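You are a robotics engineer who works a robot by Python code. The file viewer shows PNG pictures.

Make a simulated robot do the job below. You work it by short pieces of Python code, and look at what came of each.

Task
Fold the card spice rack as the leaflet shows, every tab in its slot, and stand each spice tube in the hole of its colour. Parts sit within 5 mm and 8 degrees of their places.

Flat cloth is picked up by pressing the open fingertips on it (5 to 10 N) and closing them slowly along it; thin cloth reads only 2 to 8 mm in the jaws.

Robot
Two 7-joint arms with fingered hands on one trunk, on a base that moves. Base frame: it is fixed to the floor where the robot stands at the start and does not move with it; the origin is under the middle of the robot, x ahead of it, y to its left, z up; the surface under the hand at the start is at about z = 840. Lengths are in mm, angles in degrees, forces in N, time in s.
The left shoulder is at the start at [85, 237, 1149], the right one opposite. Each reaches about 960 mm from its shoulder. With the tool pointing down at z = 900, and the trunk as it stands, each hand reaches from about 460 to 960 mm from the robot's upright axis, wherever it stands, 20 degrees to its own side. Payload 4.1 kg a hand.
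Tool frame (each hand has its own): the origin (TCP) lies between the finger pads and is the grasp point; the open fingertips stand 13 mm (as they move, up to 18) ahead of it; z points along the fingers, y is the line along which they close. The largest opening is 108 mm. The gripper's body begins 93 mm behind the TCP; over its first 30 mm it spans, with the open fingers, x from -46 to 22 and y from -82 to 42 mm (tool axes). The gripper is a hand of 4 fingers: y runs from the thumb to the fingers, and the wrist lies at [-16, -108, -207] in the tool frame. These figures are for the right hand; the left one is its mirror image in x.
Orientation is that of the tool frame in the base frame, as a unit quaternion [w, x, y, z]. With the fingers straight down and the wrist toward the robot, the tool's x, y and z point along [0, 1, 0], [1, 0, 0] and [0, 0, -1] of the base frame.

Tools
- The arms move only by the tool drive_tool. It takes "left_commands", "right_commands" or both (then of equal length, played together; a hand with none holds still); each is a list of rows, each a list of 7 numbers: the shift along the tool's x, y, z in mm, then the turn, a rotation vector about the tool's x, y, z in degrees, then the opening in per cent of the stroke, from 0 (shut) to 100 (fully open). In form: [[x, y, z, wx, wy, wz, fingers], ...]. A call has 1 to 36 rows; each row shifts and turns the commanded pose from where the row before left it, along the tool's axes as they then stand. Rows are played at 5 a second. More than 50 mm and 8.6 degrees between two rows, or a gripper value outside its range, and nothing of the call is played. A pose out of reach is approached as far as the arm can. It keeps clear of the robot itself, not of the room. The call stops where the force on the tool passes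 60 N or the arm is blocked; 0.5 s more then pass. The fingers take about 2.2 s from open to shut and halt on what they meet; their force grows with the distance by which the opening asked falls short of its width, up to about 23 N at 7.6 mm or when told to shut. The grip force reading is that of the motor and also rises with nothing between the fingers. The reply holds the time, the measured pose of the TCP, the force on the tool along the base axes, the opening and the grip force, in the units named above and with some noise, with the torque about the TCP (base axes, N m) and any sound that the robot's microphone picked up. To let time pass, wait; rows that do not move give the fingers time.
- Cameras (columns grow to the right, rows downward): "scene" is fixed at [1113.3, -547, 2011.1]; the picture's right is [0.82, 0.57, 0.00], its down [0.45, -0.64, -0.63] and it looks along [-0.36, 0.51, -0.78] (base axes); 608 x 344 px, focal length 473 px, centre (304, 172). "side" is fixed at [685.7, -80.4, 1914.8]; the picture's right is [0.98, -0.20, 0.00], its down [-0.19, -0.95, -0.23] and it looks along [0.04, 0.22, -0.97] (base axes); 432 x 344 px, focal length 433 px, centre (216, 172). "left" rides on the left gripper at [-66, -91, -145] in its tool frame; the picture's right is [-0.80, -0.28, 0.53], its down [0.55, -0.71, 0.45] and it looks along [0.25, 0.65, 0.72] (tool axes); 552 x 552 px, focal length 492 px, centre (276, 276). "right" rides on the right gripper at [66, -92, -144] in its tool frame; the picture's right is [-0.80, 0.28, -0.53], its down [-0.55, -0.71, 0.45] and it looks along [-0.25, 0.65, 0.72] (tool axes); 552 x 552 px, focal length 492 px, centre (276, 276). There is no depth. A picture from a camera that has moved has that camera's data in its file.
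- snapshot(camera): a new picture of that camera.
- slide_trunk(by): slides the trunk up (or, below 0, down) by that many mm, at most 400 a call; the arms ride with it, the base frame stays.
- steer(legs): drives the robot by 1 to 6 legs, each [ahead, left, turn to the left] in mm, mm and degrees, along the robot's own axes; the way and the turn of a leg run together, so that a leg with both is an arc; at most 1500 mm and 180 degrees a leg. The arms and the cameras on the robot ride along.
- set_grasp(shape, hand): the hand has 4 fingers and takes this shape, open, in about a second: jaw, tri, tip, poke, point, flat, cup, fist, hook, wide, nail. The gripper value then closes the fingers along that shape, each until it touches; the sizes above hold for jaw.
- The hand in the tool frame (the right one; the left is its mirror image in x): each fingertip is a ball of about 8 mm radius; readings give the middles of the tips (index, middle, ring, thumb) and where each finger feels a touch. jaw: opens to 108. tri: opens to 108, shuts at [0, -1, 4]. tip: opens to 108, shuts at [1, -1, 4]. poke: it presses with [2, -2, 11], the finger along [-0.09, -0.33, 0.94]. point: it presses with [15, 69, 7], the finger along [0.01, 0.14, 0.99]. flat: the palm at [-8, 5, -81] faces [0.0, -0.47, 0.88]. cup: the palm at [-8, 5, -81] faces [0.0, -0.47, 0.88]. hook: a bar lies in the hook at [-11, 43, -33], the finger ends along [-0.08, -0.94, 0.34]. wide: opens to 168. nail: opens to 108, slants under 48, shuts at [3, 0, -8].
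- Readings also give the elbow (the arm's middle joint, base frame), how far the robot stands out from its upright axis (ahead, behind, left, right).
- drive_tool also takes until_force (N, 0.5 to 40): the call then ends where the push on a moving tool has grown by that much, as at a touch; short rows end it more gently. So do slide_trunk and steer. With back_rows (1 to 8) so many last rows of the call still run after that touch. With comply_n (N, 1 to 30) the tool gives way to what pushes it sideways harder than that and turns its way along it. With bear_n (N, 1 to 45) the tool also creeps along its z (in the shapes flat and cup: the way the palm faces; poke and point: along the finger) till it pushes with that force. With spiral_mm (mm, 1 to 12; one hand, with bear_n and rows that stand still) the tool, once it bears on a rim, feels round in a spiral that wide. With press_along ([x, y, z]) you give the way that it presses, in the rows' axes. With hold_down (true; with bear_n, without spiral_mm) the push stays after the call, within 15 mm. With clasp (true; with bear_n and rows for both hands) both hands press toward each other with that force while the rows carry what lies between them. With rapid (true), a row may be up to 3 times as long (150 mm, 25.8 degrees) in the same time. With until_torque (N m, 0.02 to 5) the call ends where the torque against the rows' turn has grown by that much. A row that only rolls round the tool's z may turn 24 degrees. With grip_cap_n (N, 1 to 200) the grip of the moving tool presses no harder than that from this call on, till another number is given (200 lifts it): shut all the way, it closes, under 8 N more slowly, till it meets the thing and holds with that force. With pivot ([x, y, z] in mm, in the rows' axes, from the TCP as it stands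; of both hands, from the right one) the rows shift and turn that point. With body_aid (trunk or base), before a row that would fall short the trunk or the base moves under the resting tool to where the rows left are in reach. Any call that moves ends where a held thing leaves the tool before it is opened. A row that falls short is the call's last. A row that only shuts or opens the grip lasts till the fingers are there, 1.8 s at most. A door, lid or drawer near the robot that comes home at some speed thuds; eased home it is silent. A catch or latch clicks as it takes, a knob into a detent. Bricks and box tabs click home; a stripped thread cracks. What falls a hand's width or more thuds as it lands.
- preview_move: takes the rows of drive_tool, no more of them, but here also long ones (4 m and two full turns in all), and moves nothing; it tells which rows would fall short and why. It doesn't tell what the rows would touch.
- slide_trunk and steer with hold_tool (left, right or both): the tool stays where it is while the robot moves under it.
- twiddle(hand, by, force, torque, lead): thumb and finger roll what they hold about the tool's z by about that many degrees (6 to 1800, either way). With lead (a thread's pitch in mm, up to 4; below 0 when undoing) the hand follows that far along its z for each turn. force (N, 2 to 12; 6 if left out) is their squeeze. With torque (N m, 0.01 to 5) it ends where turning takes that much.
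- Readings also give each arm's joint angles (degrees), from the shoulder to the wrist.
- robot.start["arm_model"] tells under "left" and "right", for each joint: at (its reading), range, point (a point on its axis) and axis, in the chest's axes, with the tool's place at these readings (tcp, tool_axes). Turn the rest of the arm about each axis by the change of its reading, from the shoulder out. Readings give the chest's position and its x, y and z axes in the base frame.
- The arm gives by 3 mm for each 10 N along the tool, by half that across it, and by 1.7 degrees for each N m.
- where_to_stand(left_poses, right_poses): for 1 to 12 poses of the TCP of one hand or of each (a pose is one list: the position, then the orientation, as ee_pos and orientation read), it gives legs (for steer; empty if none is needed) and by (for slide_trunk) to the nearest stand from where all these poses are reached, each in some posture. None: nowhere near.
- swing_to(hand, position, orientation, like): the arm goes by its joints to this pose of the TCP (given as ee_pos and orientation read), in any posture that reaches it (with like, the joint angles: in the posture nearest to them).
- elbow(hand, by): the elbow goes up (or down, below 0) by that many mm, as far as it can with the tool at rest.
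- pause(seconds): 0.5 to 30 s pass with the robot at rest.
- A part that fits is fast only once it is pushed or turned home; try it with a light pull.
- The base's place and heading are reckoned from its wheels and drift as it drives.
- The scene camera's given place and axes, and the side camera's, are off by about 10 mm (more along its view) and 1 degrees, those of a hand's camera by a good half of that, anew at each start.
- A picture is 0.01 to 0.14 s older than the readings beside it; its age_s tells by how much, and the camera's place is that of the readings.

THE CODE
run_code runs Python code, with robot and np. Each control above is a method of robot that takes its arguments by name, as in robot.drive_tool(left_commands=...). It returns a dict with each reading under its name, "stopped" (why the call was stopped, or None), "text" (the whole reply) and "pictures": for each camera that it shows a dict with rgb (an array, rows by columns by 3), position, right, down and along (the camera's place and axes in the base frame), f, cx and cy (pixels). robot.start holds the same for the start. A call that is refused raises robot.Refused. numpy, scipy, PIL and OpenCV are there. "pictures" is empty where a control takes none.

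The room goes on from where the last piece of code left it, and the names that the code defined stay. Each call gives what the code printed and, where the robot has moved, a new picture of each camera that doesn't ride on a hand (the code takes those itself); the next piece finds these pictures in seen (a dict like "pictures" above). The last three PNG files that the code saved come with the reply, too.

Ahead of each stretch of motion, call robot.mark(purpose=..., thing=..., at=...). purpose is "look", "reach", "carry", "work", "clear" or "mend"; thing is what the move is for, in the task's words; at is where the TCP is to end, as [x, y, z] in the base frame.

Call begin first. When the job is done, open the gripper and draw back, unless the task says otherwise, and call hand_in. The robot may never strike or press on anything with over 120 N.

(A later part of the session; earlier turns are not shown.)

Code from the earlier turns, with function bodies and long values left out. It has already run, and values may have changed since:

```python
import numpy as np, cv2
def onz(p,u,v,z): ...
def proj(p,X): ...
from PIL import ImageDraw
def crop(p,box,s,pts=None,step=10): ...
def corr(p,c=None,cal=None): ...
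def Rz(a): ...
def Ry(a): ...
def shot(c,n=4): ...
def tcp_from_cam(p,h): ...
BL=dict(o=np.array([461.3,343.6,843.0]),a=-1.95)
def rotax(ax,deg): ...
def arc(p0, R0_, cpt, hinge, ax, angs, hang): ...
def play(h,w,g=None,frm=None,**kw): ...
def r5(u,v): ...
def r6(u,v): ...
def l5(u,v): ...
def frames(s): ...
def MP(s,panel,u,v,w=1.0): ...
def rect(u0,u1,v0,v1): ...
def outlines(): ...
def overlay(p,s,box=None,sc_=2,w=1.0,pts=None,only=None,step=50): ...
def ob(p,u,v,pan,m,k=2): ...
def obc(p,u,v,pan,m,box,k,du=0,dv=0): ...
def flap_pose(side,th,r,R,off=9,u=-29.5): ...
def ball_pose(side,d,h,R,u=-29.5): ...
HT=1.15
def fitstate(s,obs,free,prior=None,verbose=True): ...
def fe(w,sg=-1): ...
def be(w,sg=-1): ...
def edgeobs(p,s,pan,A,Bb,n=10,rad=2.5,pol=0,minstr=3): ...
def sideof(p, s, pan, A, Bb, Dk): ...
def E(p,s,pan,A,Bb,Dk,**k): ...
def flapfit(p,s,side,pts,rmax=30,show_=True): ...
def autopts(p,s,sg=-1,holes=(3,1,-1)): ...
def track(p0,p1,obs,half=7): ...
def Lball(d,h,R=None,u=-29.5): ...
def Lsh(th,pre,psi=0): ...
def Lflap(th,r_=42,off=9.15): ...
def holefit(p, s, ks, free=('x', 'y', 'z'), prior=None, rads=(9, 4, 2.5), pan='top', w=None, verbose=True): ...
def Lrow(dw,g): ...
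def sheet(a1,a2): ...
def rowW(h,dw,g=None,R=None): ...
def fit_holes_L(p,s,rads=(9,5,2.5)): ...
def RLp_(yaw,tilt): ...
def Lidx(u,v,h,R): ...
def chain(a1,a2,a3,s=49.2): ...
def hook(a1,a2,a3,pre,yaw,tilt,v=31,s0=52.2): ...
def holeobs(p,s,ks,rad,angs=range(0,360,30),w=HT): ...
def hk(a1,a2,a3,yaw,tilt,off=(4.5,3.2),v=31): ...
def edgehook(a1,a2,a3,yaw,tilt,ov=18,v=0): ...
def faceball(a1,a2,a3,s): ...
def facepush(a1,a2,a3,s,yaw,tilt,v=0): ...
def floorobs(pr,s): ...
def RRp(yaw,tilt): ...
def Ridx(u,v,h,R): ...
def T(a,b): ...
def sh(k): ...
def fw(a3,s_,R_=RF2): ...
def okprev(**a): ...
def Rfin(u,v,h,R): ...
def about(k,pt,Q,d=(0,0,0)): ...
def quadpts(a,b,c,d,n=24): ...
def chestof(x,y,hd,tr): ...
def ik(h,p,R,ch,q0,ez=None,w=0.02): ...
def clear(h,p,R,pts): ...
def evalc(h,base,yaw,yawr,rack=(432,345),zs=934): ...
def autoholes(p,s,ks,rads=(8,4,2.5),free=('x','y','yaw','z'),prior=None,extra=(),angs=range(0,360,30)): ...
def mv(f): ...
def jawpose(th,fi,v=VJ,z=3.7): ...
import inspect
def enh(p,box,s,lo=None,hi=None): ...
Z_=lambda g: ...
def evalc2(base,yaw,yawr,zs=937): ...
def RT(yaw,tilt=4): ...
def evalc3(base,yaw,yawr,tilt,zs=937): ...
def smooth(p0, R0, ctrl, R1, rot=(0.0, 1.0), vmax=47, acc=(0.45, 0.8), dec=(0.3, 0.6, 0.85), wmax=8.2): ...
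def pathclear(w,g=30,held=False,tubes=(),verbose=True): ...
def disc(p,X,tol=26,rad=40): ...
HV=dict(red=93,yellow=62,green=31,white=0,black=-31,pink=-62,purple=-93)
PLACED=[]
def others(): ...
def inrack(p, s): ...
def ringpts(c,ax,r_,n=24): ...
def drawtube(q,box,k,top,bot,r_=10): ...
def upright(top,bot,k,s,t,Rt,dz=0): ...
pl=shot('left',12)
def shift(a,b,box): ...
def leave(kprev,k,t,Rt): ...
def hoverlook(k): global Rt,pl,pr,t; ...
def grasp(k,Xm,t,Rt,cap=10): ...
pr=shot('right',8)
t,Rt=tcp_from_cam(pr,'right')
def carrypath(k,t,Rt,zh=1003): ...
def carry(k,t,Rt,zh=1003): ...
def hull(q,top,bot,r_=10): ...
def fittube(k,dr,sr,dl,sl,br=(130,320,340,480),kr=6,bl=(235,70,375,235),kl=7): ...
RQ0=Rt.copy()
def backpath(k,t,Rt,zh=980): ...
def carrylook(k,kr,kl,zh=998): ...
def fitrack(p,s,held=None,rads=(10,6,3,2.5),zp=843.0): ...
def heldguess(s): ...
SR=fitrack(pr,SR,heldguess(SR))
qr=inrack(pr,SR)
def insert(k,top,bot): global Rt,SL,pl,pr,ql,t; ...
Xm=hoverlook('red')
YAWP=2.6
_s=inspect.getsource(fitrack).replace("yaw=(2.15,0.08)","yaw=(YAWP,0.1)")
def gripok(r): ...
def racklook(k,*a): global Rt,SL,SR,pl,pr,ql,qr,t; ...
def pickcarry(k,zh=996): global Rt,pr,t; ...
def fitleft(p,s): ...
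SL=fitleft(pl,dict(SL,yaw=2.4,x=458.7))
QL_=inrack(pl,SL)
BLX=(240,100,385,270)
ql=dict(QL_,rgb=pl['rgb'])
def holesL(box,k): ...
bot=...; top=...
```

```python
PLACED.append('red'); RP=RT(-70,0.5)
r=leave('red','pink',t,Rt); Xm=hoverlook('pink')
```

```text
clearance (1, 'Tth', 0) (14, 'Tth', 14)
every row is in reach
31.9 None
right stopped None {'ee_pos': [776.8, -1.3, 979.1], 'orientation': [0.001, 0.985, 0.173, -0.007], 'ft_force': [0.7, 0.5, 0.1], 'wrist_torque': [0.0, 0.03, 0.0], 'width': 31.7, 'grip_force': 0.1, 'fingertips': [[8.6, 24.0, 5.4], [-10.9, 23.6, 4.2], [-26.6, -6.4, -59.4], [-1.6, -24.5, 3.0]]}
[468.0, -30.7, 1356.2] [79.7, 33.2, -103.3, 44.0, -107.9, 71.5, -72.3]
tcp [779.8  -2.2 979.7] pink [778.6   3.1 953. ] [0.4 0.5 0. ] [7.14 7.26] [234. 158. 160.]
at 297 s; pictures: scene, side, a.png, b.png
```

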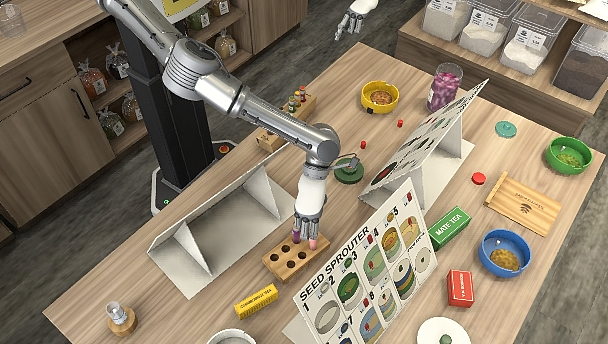

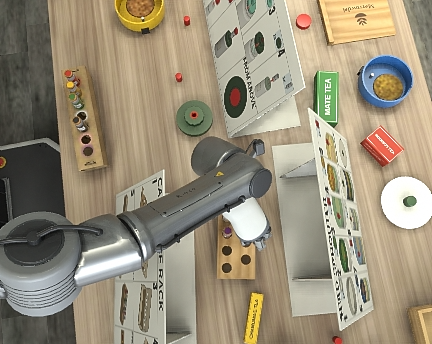

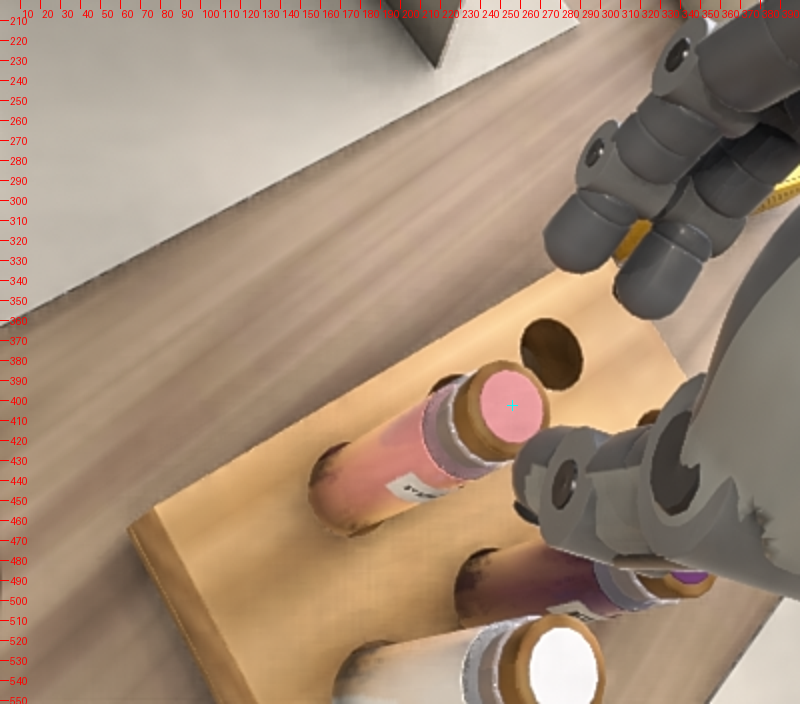

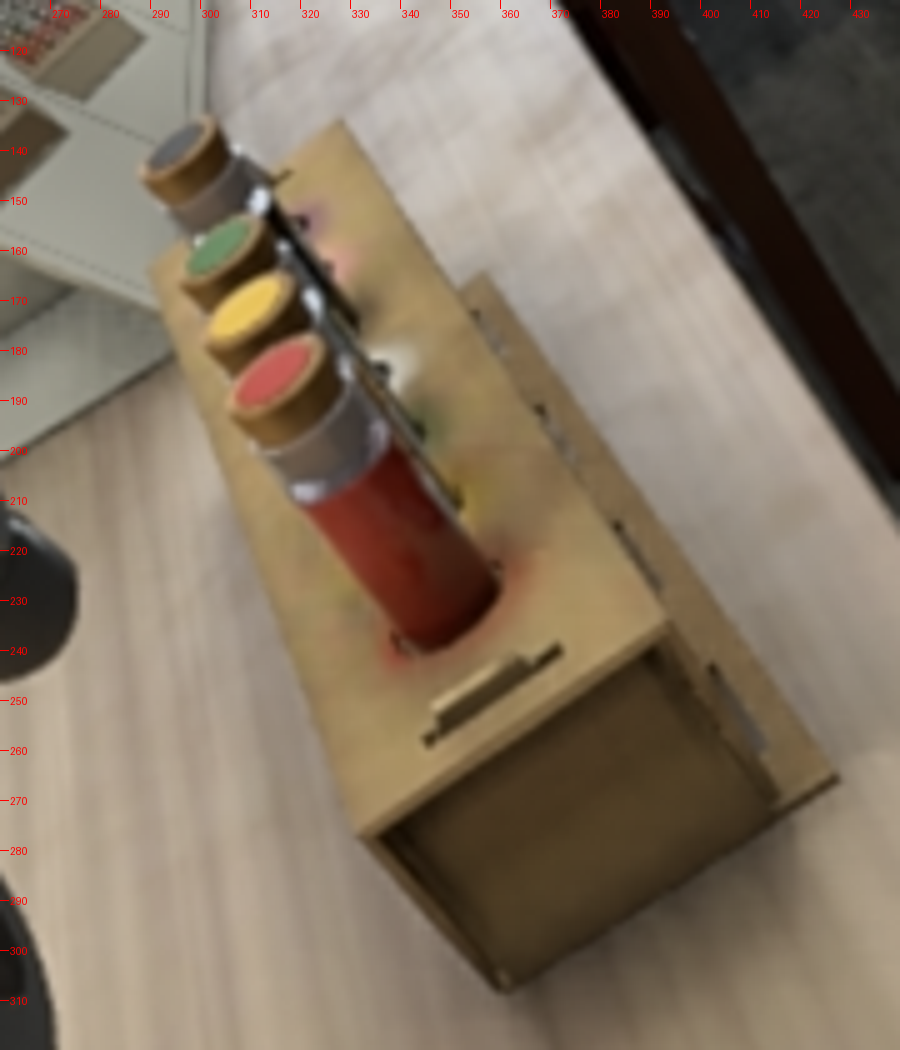

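```python
BL['o']=np.array([460.4,347.5,841.1]); BLX=(235,65,365,200)
pickcarry('pink',1000); ql=dict(QL_,rgb=pl['rgb'])
```

```text
corr [ -1.3   5.6 -43.2]
right stopped None {'ee_pos': [774.5, 6.2, 938.2], 'orientation': [0.001, 0.985, 0.173, -0.007], 'ft_force': [0.0, 0.6, -0.2], 'mean force': [0.05, 0.07, 0.61], 'wrist_torque': [0.01, -0.02, -0.02], 'width': 9.8, 'grip_force': 6.1, 'fingertips': [[10.3, 11.8, 5.0], [-9.2, 10.4, 3.9], [-26.8, -6.9, -65.1], [-0.8, -17.8, 3.9]], 'touch': [[7.3, 6.9, 5.3], [-5.5, 6.2, 5.0], None, [-0.2, -11.9, 2.9]]}
[774.8   5.3 937.2] [7.16 7.59] [319.9 362.9] top in tool [  0.7  -1.9 -15.9]
clearance (8, 'Tth', 0) (11, 'Ttube', 12) 17
every row is in reach
right stopped None {'ee_pos': [433.6, 284.5, 1000.4], 'orientation': [0.011, 0.705, 0.709, 0.008], 'ft_force': [-0.1, -1.0, -1.1], 'wrist_torque': [-0.02, 0.01, 0.0], 'width': 10.1, 'grip_force': 6.2, 'fingertips': [[8.9, 11.4, 4.2], [-10.4, 10.4, 3.7], [-27.2, -3.9, -71.0], [-0.4, -18.7, 2.5]], 'touch': [[7.3, 7.8, 5.1], [-6.0, 5.3, 4.5], None, [-0.2, -11.6, 3.2]]}
[482.7, 61.3, 1411.3] [91.4, 21.6, -108.2, 122.8, -140.1, 84.3, -46.4]
right 60 {'x': 459.34, 'y': 346.83, 'yaw': 2.57, 'z': 843.05}
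at 303 s; pictures: scene, side, a.png, b.png, c.png
```

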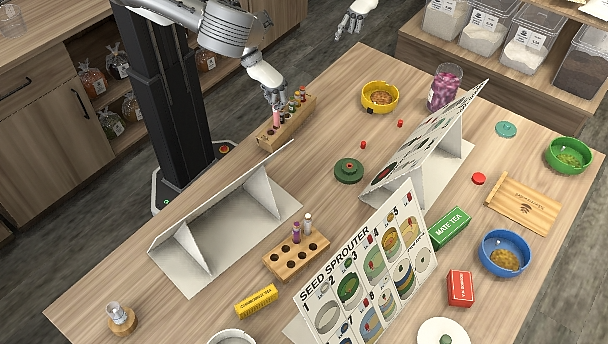

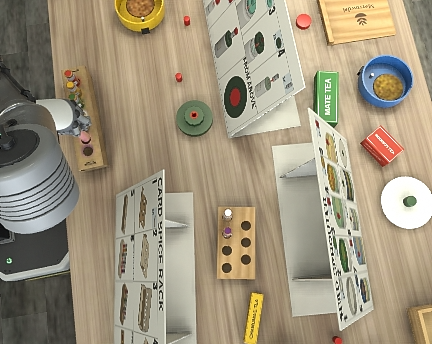

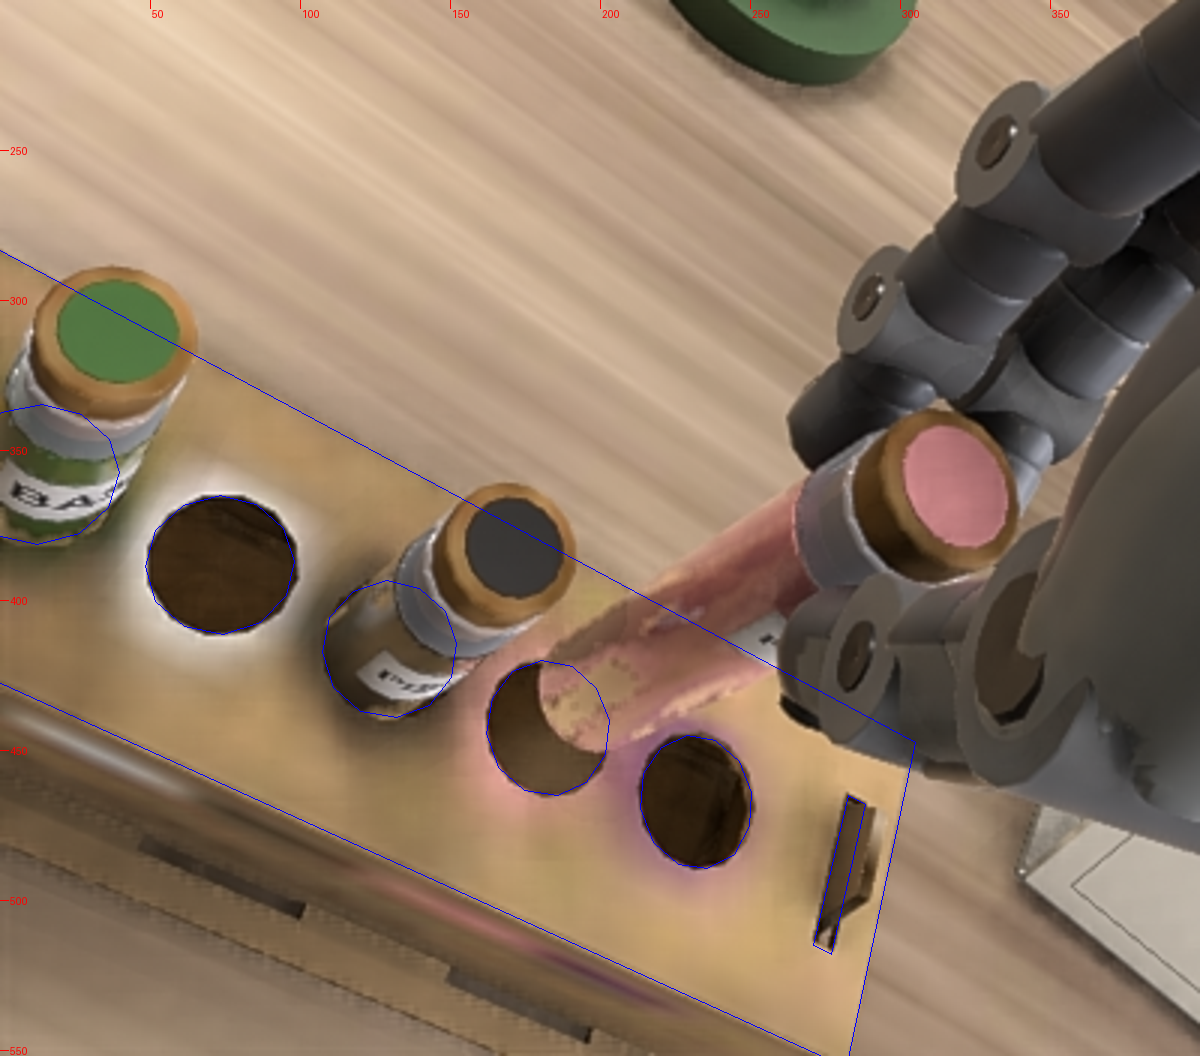

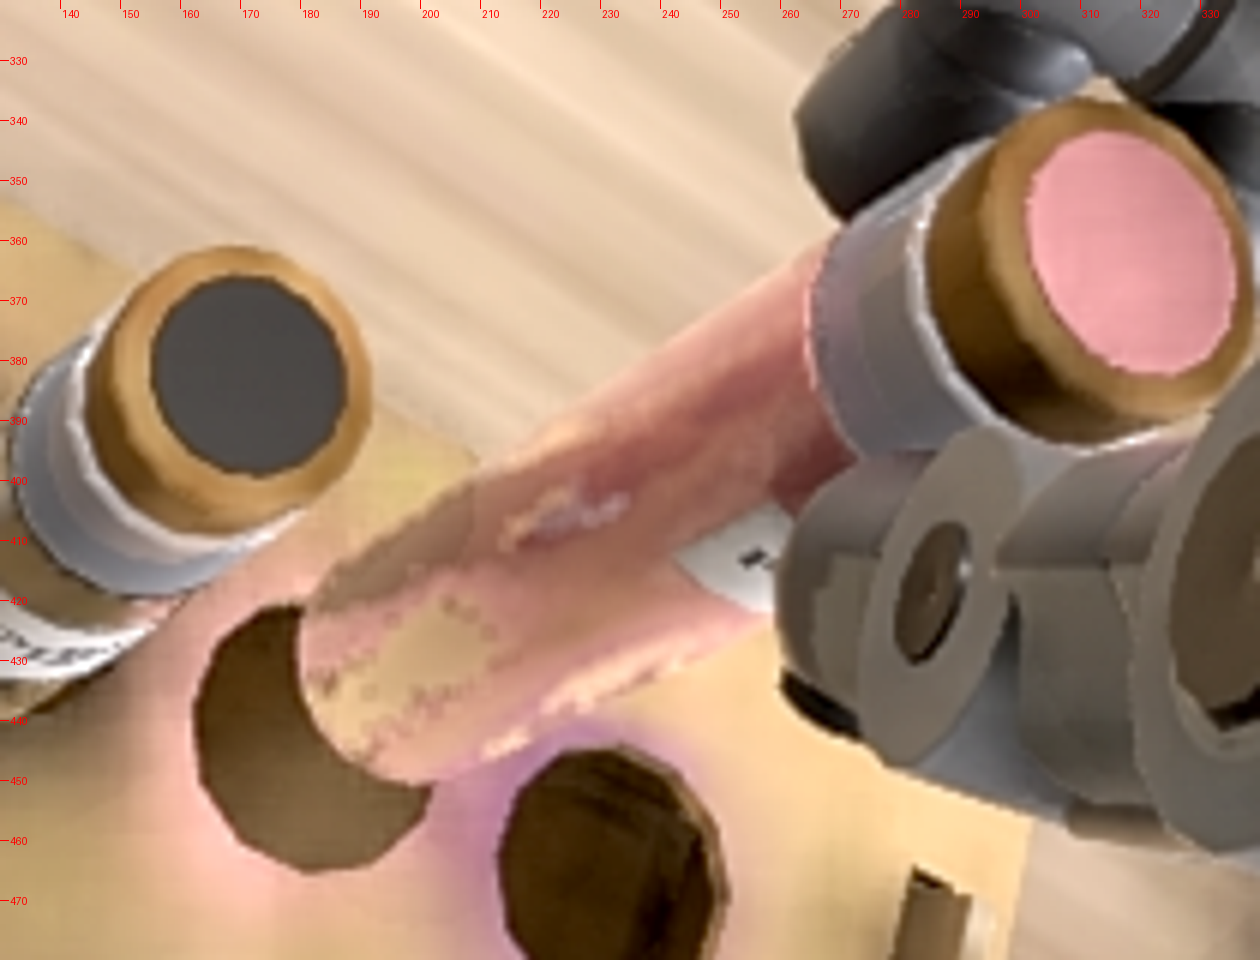

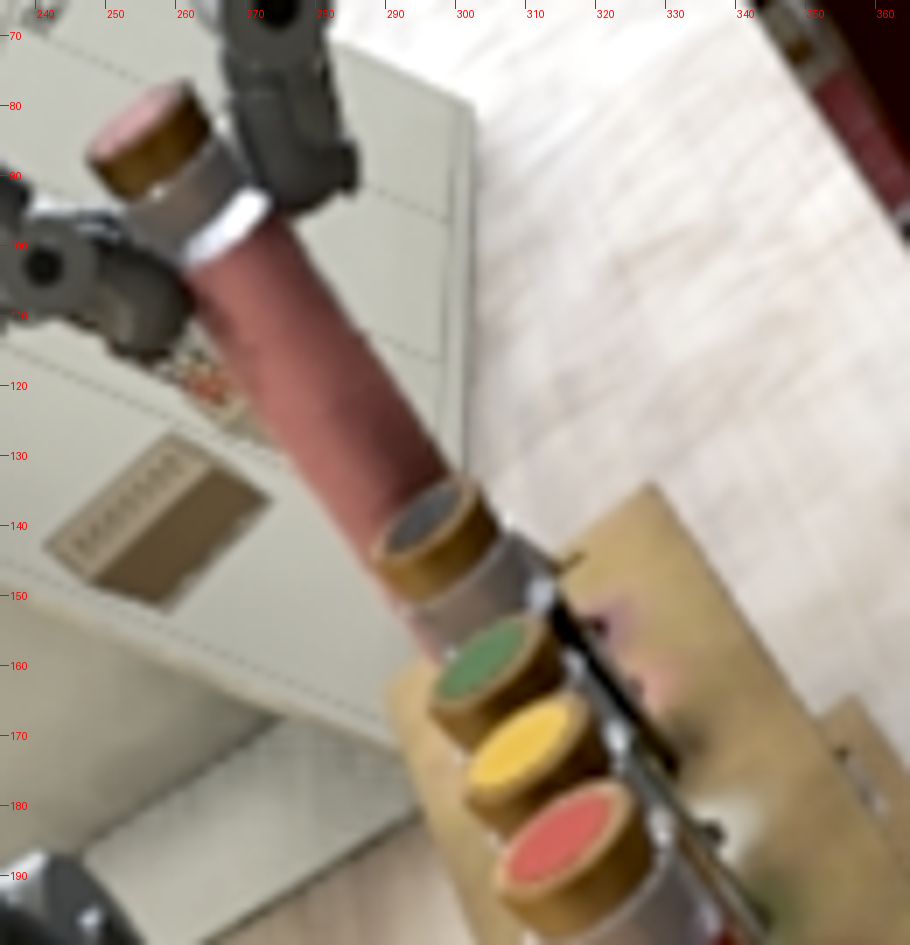

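```python
hull.__defaults__=(10.35,)
top,bot=fittube('pink',(1131,253),[(298,660),(302,610),(310,715),(345,760),(400,783),(440,781),(540,742),(700,665),(335,565),(420,505),(560,410),(700,320),(790,258)],(139,121),[(300,240),(370,360),(440,460),(235,390),(300,470),(365,570),(425,655)],bl=BLX)
Q=Rz(SR['yaw']); o=np.array([SR['x'],SR['y'],SR['z']]); print('top in tool',(Rt.T@(o+Q@top-t)).round(1))
for k in('black','green'):
    c,rr,_=disc(pr,o+Q@np.array([-30,HV[k],108.1])); print(k,(Q.T@(c-o)).round(1),rr.round(2))
```

```text
top [-30.3 -59.9 173.6] bot [-26.1 -63.   66.7] L 107.0 [-0.1 -0.3 -0.2  0.2 -0.  -0.2  0.4  0.   0.1 -0.2 -0.2  0.8  0.7 -0.2
  0.1  0.5  0.1  0.5 -0.3 -1.4 -1.   0.3 -0.8 -0.2 -0.3]
top in tool [  2.3  -3.  -17.4]
black [-30.7 -30.5 108.1] [7.04 7.12]
green [-30.1  29.8 108.1] [7.14 7.19]
at 303 s; pictures: a.png, b.png
```

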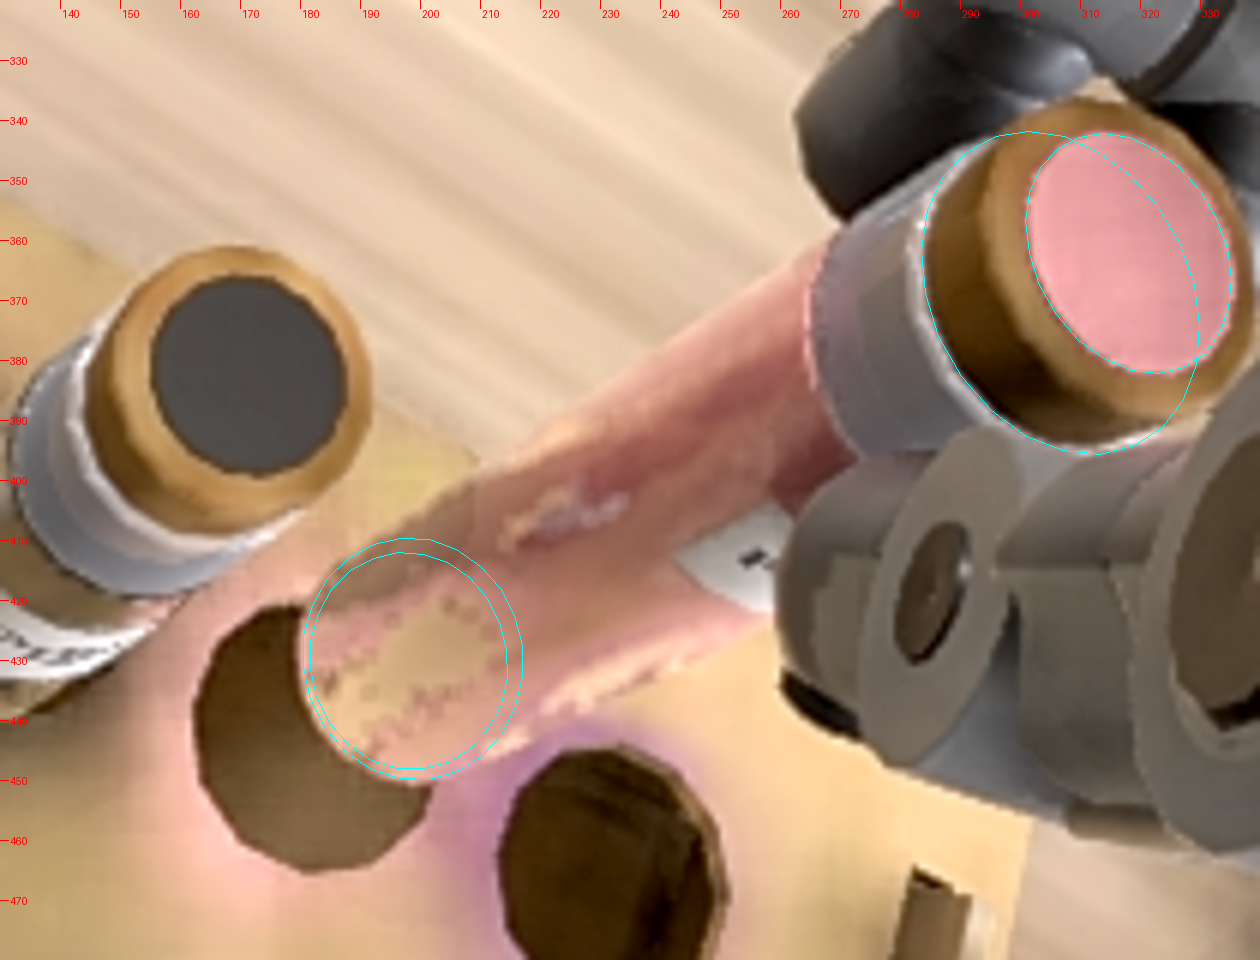

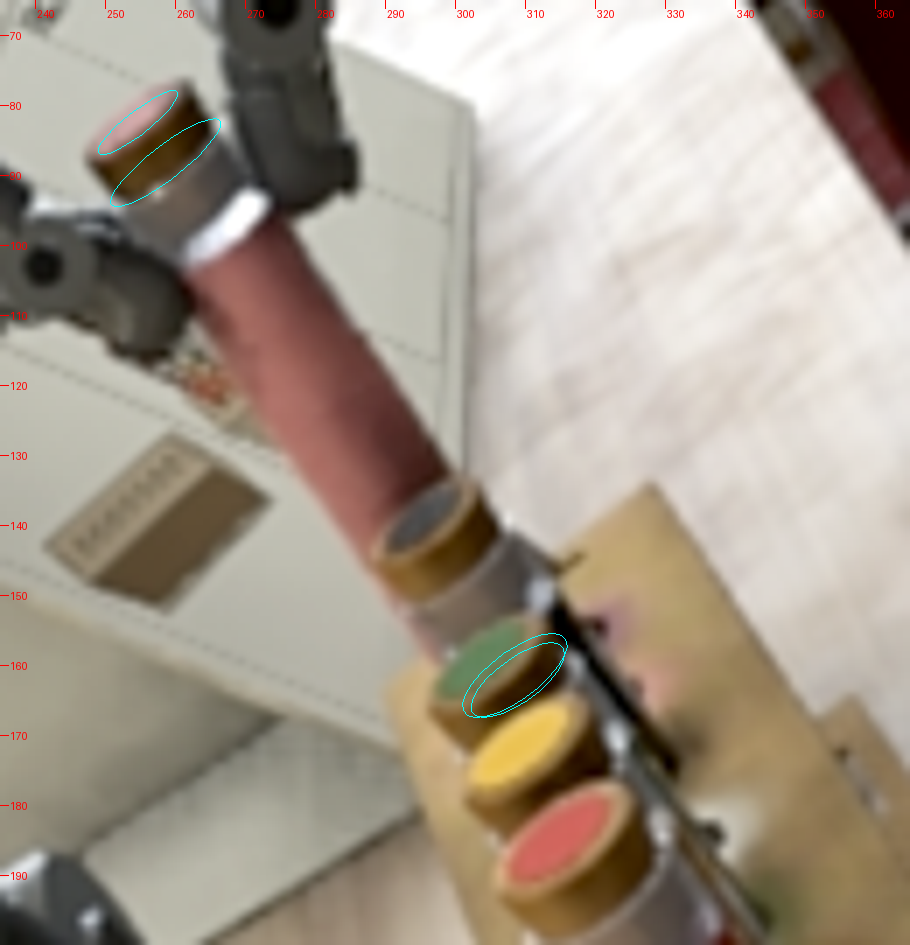

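```python
r=insert('pink',np.array([-29.8,-60.3,172.8]),np.array([-25.9,-63.2,66.]))
```

```text
corr [-0.7 -1.3 -0. ] [1.5 2.2 0. ]
right stopped stopped in row 4 (right hand): the force on the tool changed by as much as was asked; the commanded pose now lies on the row's line, as far along as the tool got {'ee_pos': [432.8, 284.7, 986.4], 'orientation': [-0.011, 0.705, 0.709, 0.003], 'ft_force': [0.0, 0.4, -1.4], 'wrist_torque': [0.01, 0.03, 0.0], 'width': 10.2, 'grip_force': 7.0, 'fingertips': [[8.9, 11.4, 4.2], [-10.4, 10.4, 3.7], [-27.2, -3.9, -71.0], [-0.4, -18.7, 2.5]], 'touch': [[6.4, 7.2, 5.1], [-5.6, 5.4, 3.4], None, [0.5, -12.3, 3.5]]}
moved [ -1.6   1.5 -13.1] bottom now 52.9
at 305 s; pictures: scene, side, a.png, b.png
```

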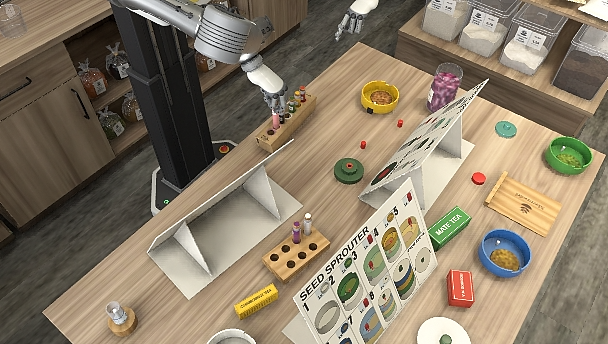

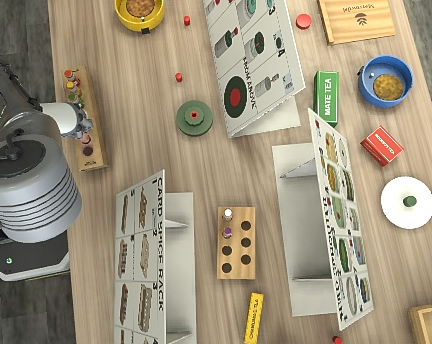

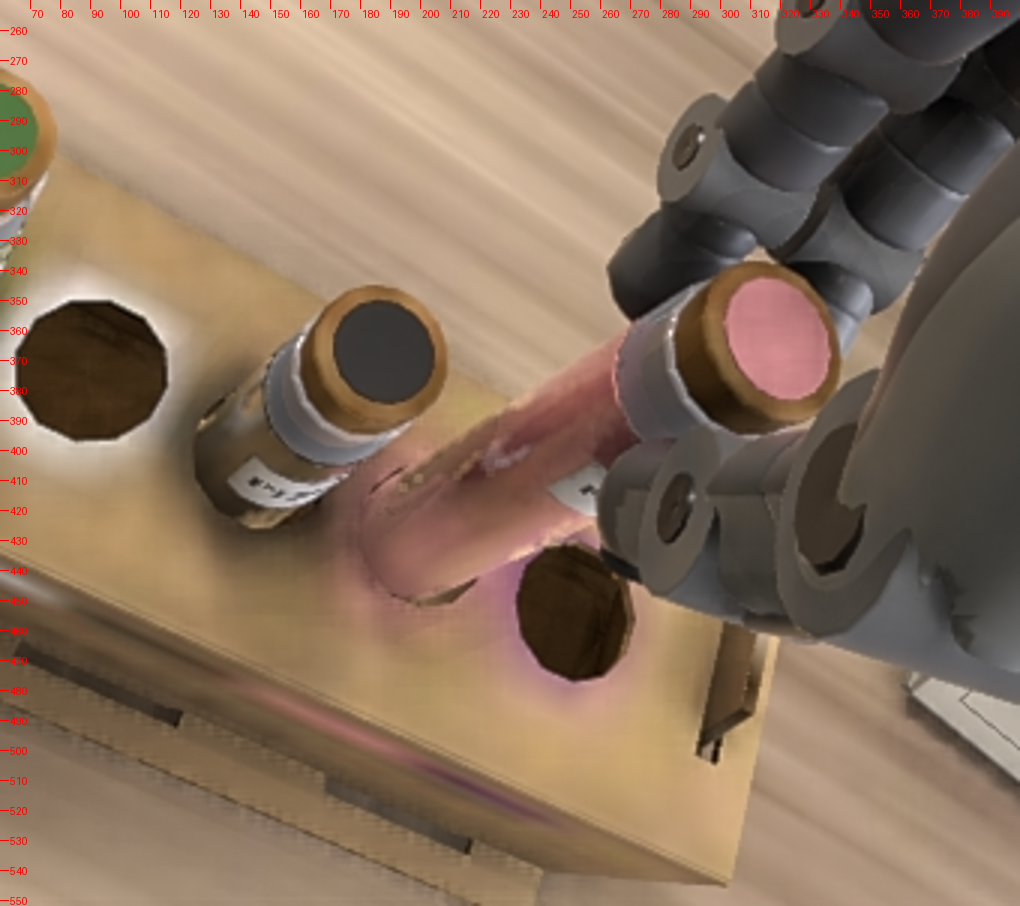

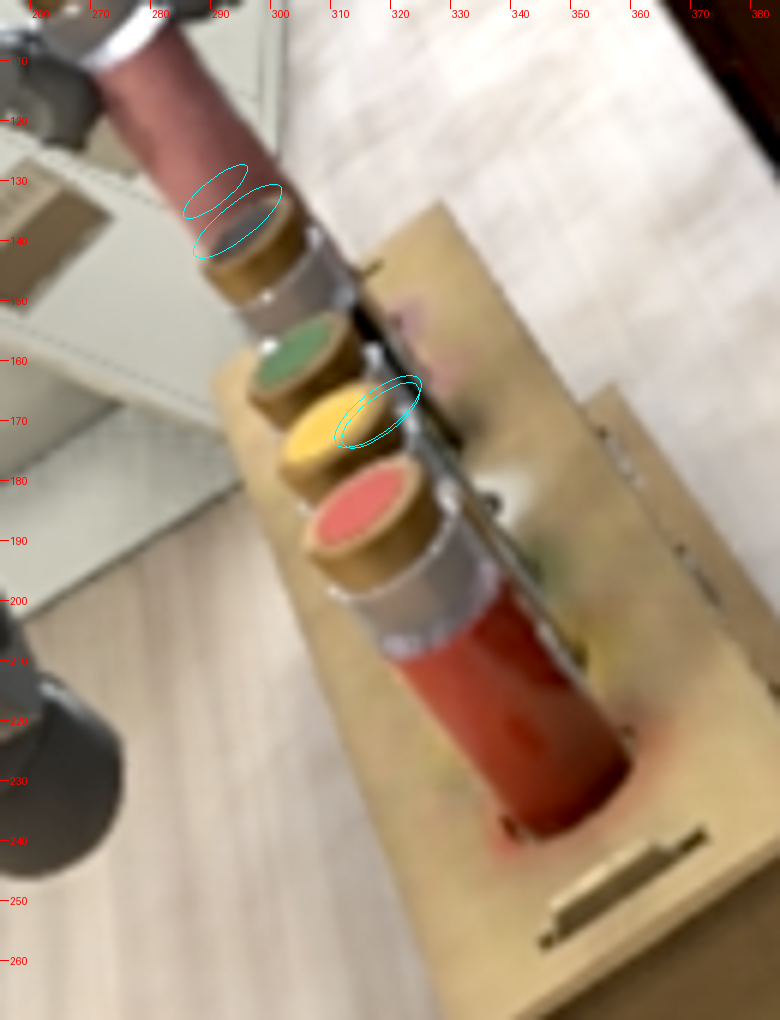

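```python
racklook('pink'); ql=dict(QL_,rgb=pl['rgb'])
box=(160,390,240,465)
im=enh(qr,box,12); im.save('/tmp/a.png'); d=ImageDraw.Draw(im)
d.line([tuple((proj(qr,x)-box[:2])*12) for x in ringpts(np.array([-30,-62,53.15]),np.array([0,0,1.]),11.5)],fill=(0,0,255))
bt=onz(qr,198.3,429.8,53.5); print(bt.round(1))
d.line([tuple((proj(qr,x)-box[:2])*12) for x in ringpts(bt,np.array([0,0,1.]),10.35)],fill=(0,255,255)); im.save('/tmp/b.png')
```

```text
right 48 {'x': 459.8, 'y': 348.62, 'yaw': 2.55, 'z': 843.03}
[-31.3 -60.6  53.5]
at 305 s; pictures: a.png, b.png
```

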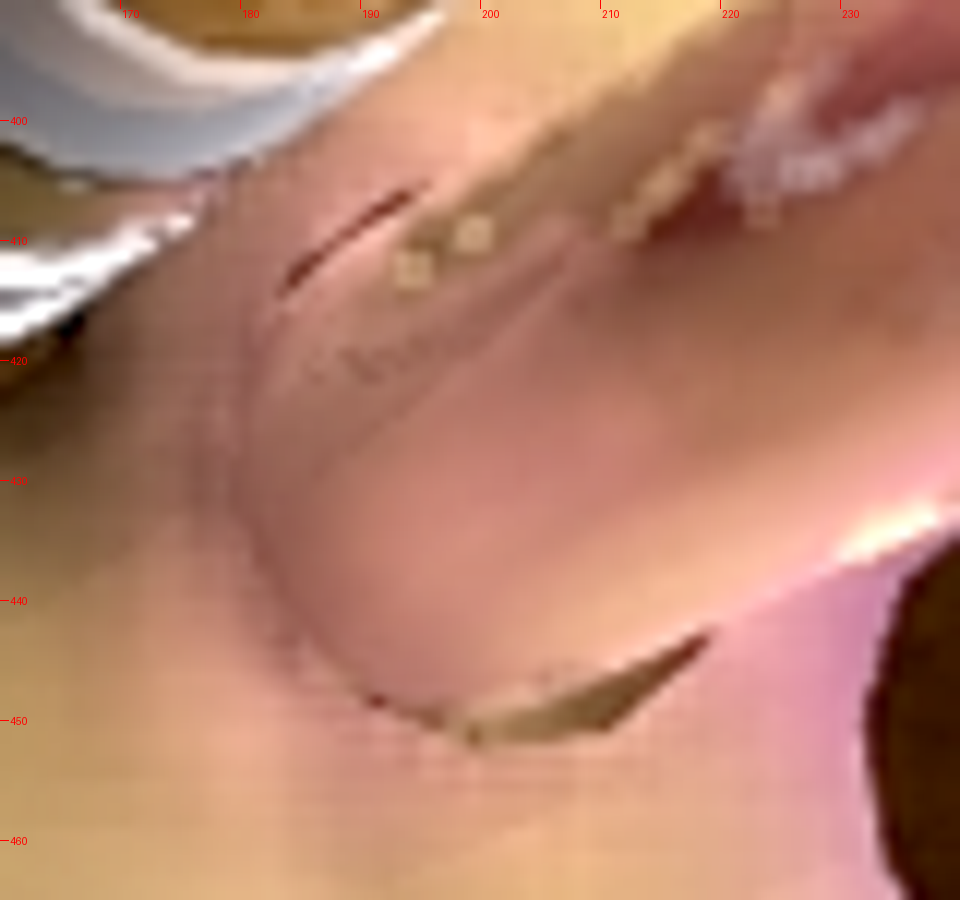

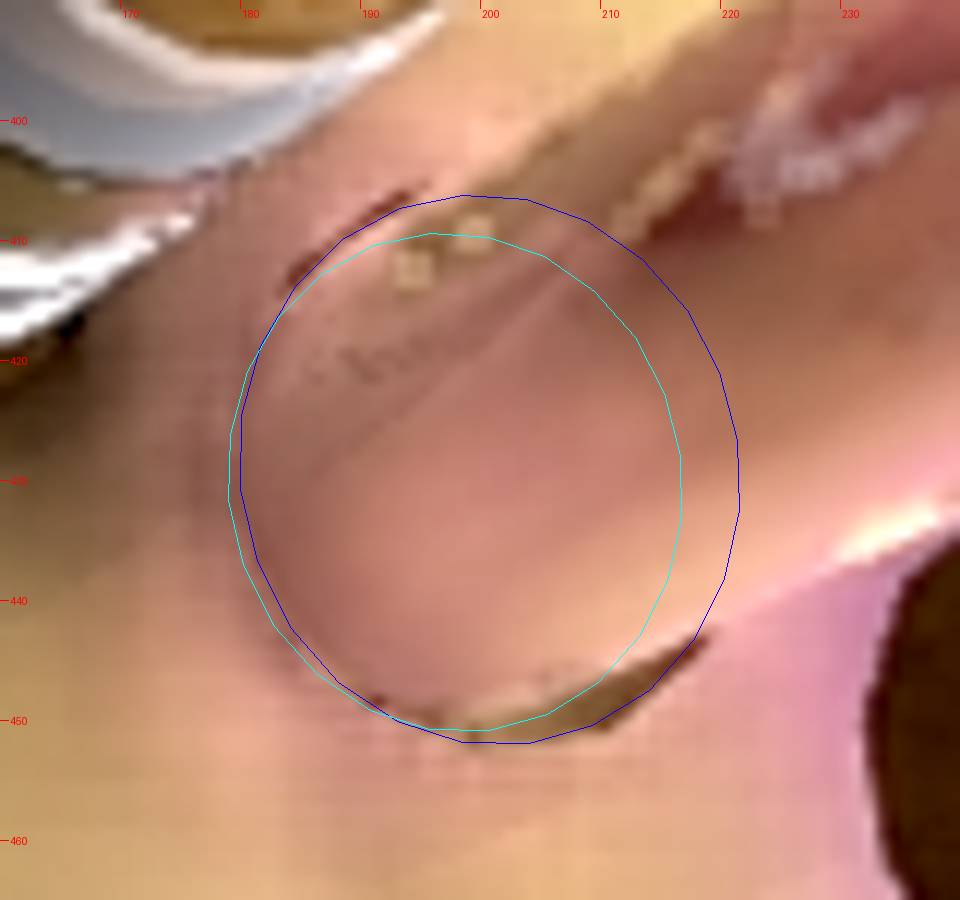

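```python
def godown(k,duv,H,lift=0.8):
    global pr,pl,t,Rt
    d=Rz(SR['yaw'])@np.r_[duv,0]
    w=[(t+d+[0,0,h_-H],Rt) for h_ in(H+lift,52,45,32,18,6,1,-2.5)]
    robot.mark(purpose='carry',thing=k+' spice tube',at=[float(x) for x in (t+d+[0,0,1.15-H]).round(0)])
    r=play('right',w,0,frm=(t,Rt),until_force=2.5)
    pr=shot('right',8); pl=shot('left',12); t0=t; t,Rt=tcp_from_cam(pr,'right'); print('moved',(t-t0).round(1),'bottom now',round(H+t[2]-t0[2],1))
    tp_,bt_=np.array([-30,HV[k],108.1]),np.array([-30,HV[k],53.2]); q=dict(ql,rgb=pl['rgb'])
    crop(pr,(60,250,400,552),3).save('/tmp/a.png'); drawtube(q,(255,100,385,270),6,tp_,bt_).save('/tmp/b.png'); return r
r=godown('pink',(1.2,-1.7),53.3)
```

```text
right stopped stopped in row 8 (right hand): the force on the tool changed by as much as was asked; the commanded pose now lies on the row's line, as far along as the tool got {'ee_pos': [434.7, 283.5, 935.0], 'orientation': [-0.011, 0.705, 0.709, 0.003], 'ft_force': [-0.3, 0.3, 0.8], 'wrist_torque': [-0.01, 0.02, 0.0], 'width': 10.6, 'grip_force': 6.9, 'fingertips': [[10.2, 10.9, 5.5], [-10.4, 10.4, 3.7], [-27.2, -3.9, -71.0], [-0.4, -18.7, 2.5]], 'touch': [[6.0, 7.0, 4.8], [-6.6, 4.9, 3.6], None, [-0.1, -11.9, 3.3]]}
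moved [  2.7  -1.  -51.4] bottom now 1.9
at 308 s; pictures: scene, side, a.png, b.png
```

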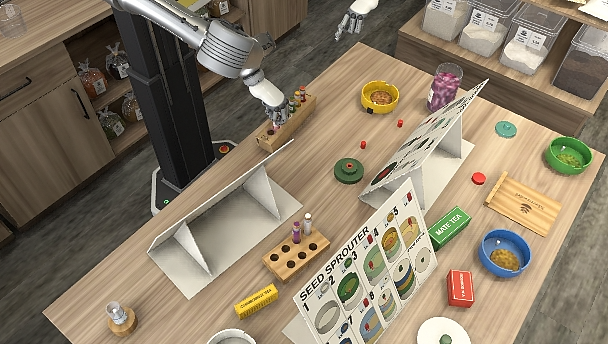

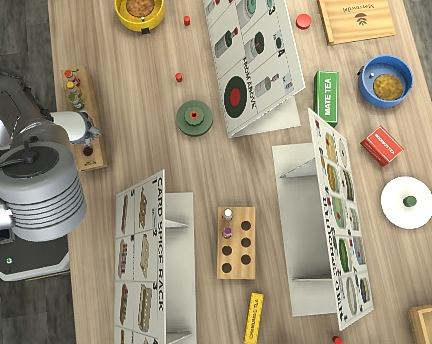

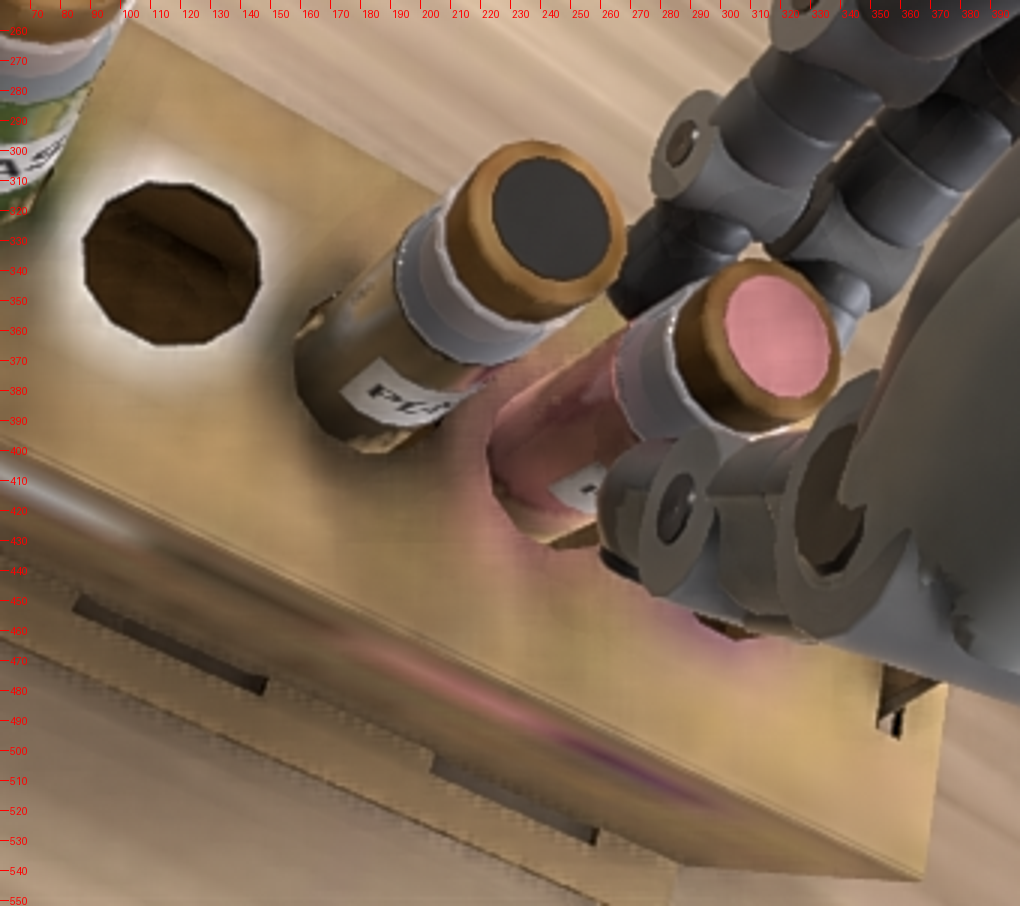

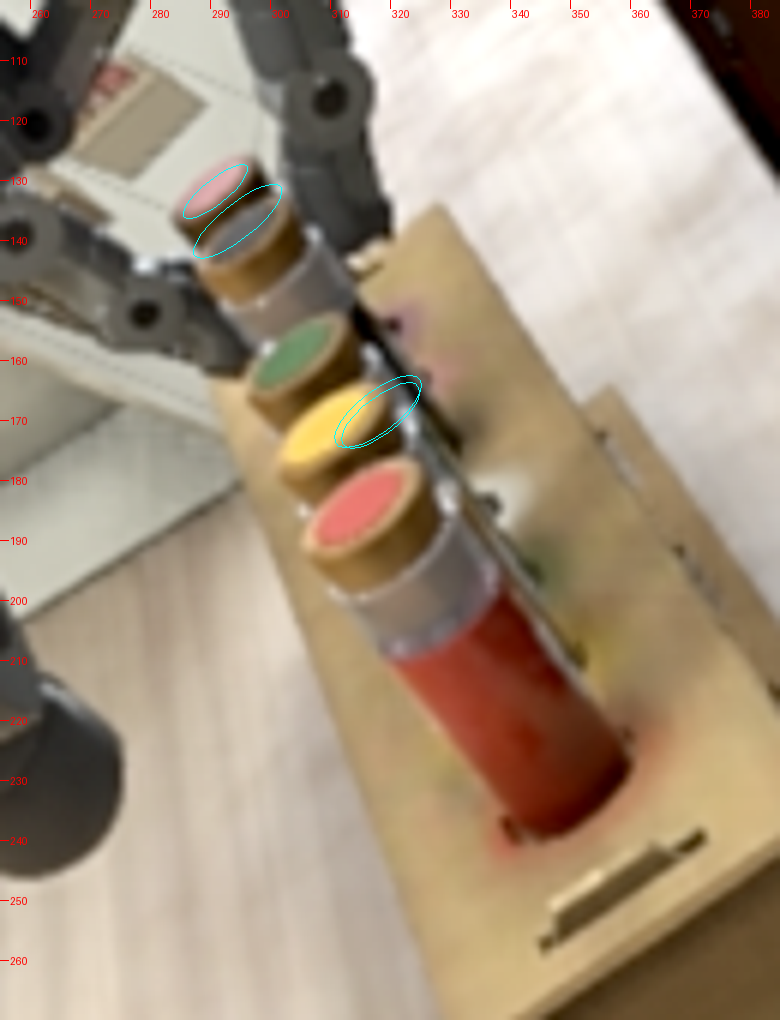

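```python
PLACED.append('pink'); RP=RT(-70,3); RQ=RQ0.copy()
r=leave('pink','purple',t,Rt); Xm=hoverlook('purple')
```

```text
clearance (1, 'Tth', 0) (14, 'Tth', 13)
every row is in reach
32.9 None
right stopped None {'ee_pos': [724.7, -5.6, 975.8], 'orientation': [0.005, 0.985, 0.172, -0.027], 'ft_force': [-0.2, -0.2, 0.1], 'wrist_torque': [-0.01, 0.0, 0.0], 'width': 33.1, 'grip_force': 0.0, 'fingertips': [[10.7, 23.8, 4.2], [-9.6, 23.9, 4.1], [-26.7, -8.0, -60.0], [-1.8, -25.4, 3.0]]}
[458.3, -70.0, 1375.9] [80.2, 39.1, -103.9, 58.7, -110.1, 75.4, -64.8]
tcp [729.   -8.6 976. ] purple [730.7  -7.8 953. ] [ 1.2 -0.9 -0. ] [7.06 7.17] [108.  62. 111.]
at 313 s; pictures: scene, side, a.png, b.png
```

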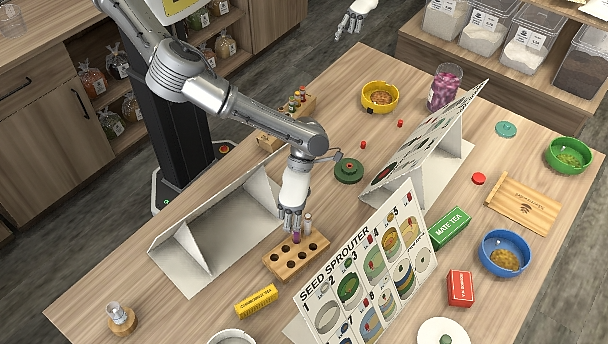

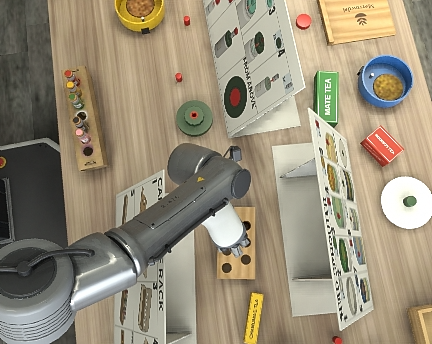

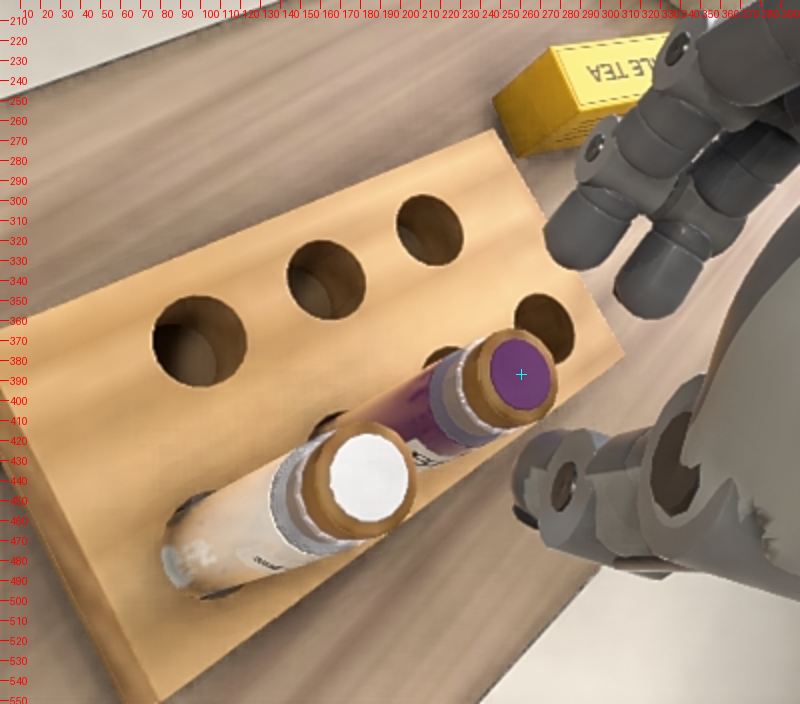

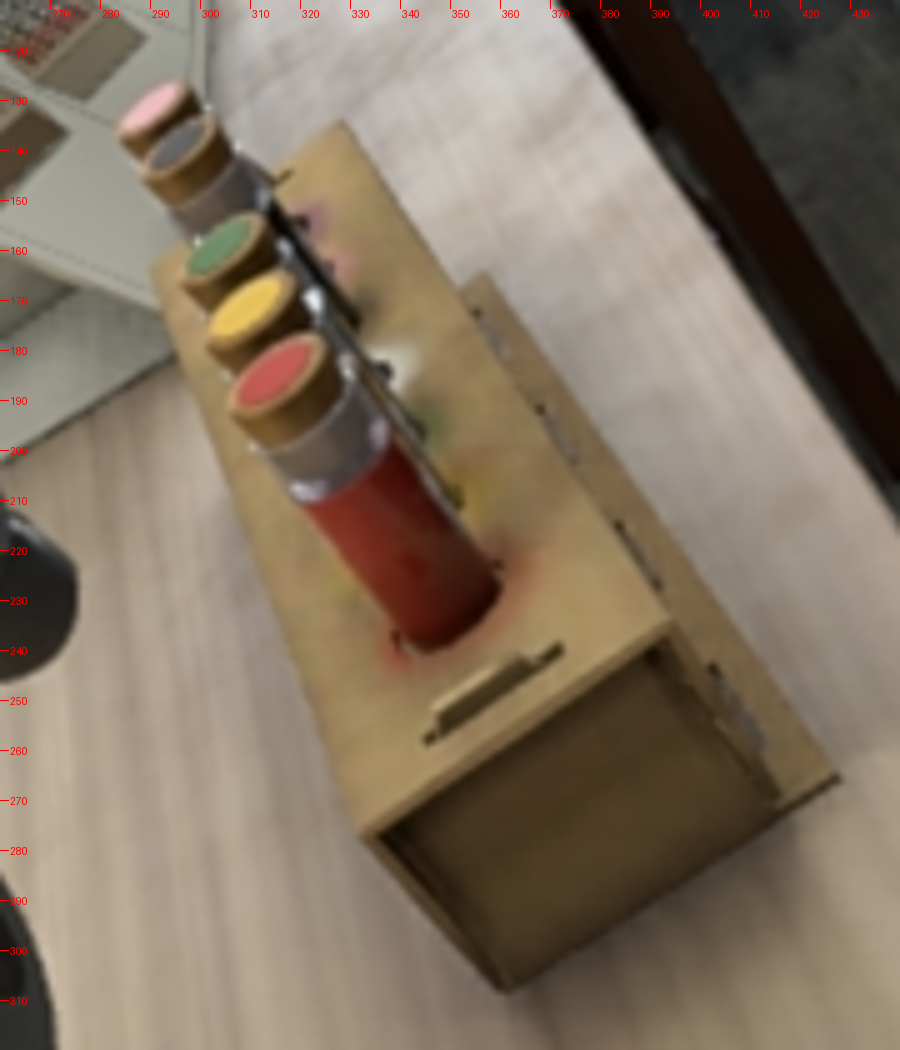

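```python
BLX=(230,60,360,195); RQ=RT(0,0.5)@np.eye(3); RQ=Ry(-0.5)@RQ
pickcarry('purple',998); ql=dict(QL_,rgb=pl['rgb'])
```

```text
corr [  1.8   1.2 -39.5]
right stopped None {'ee_pos': [728.8, -5.7, 939.1], 'orientation': [0.005, 0.984, 0.176, -0.029], 'ft_force': [0.1, 0.0, 1.6], 'mean force': [-0.08, -0.02, 0.22], 'wrist_torque': [0.01, -0.05, -0.02], 'width': 12.8, 'grip_force': 7.1, 'fingertips': [[9.3, 13.9, 4.1], [-9.2, 12.5, 4.5], [-26.3, -6.7, -64.2], [-0.2, -17.0, 3.0]], 'touch': [[7.4, 9.7, 4.7], [-5.6, 8.5, 4.1], None, [0.5, -9.1, 3.3]]}
[730.2  -7.  937.5] [7.09 7.22] [323.3 361.9] top in tool [ -0.7  -0.4 -15.5]
clearance (8, 'Tth', 0) (11, 'Ttube', 12) 17
every row is in reach
right stopped None {'ee_pos': [432.5, 254.9, 1000.8], 'orientation': [0.005, 0.708, 0.707, -0.001], 'ft_force': [0.0, 0.2, -0.8], 'wrist_torque': [0.01, 0.01, -0.02], 'width': 12.3, 'grip_force': 9.1, 'fingertips': [[8.8, 13.1, 4.1], [-10.2, 11.3, 3.7], [-27.7, -3.5, -71.1], [-0.5, -15.8, 3.1]], 'touch': [[6.9, 9.4, 4.4], [-6.2, 6.8, 3.6], None, [0.2, -10.7, 3.5]]}
[483.0, 26.8, 1408.8] [89.5, 26.7, -108.0, 126.0, -141.5, 84.1, -48.4]
right 28 {'x': 461.44, 'y': 346.84, 'yaw': 2.36, 'z': 843.01}
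at 320 s; pictures: scene, side, a.png, b.png, c.png
```

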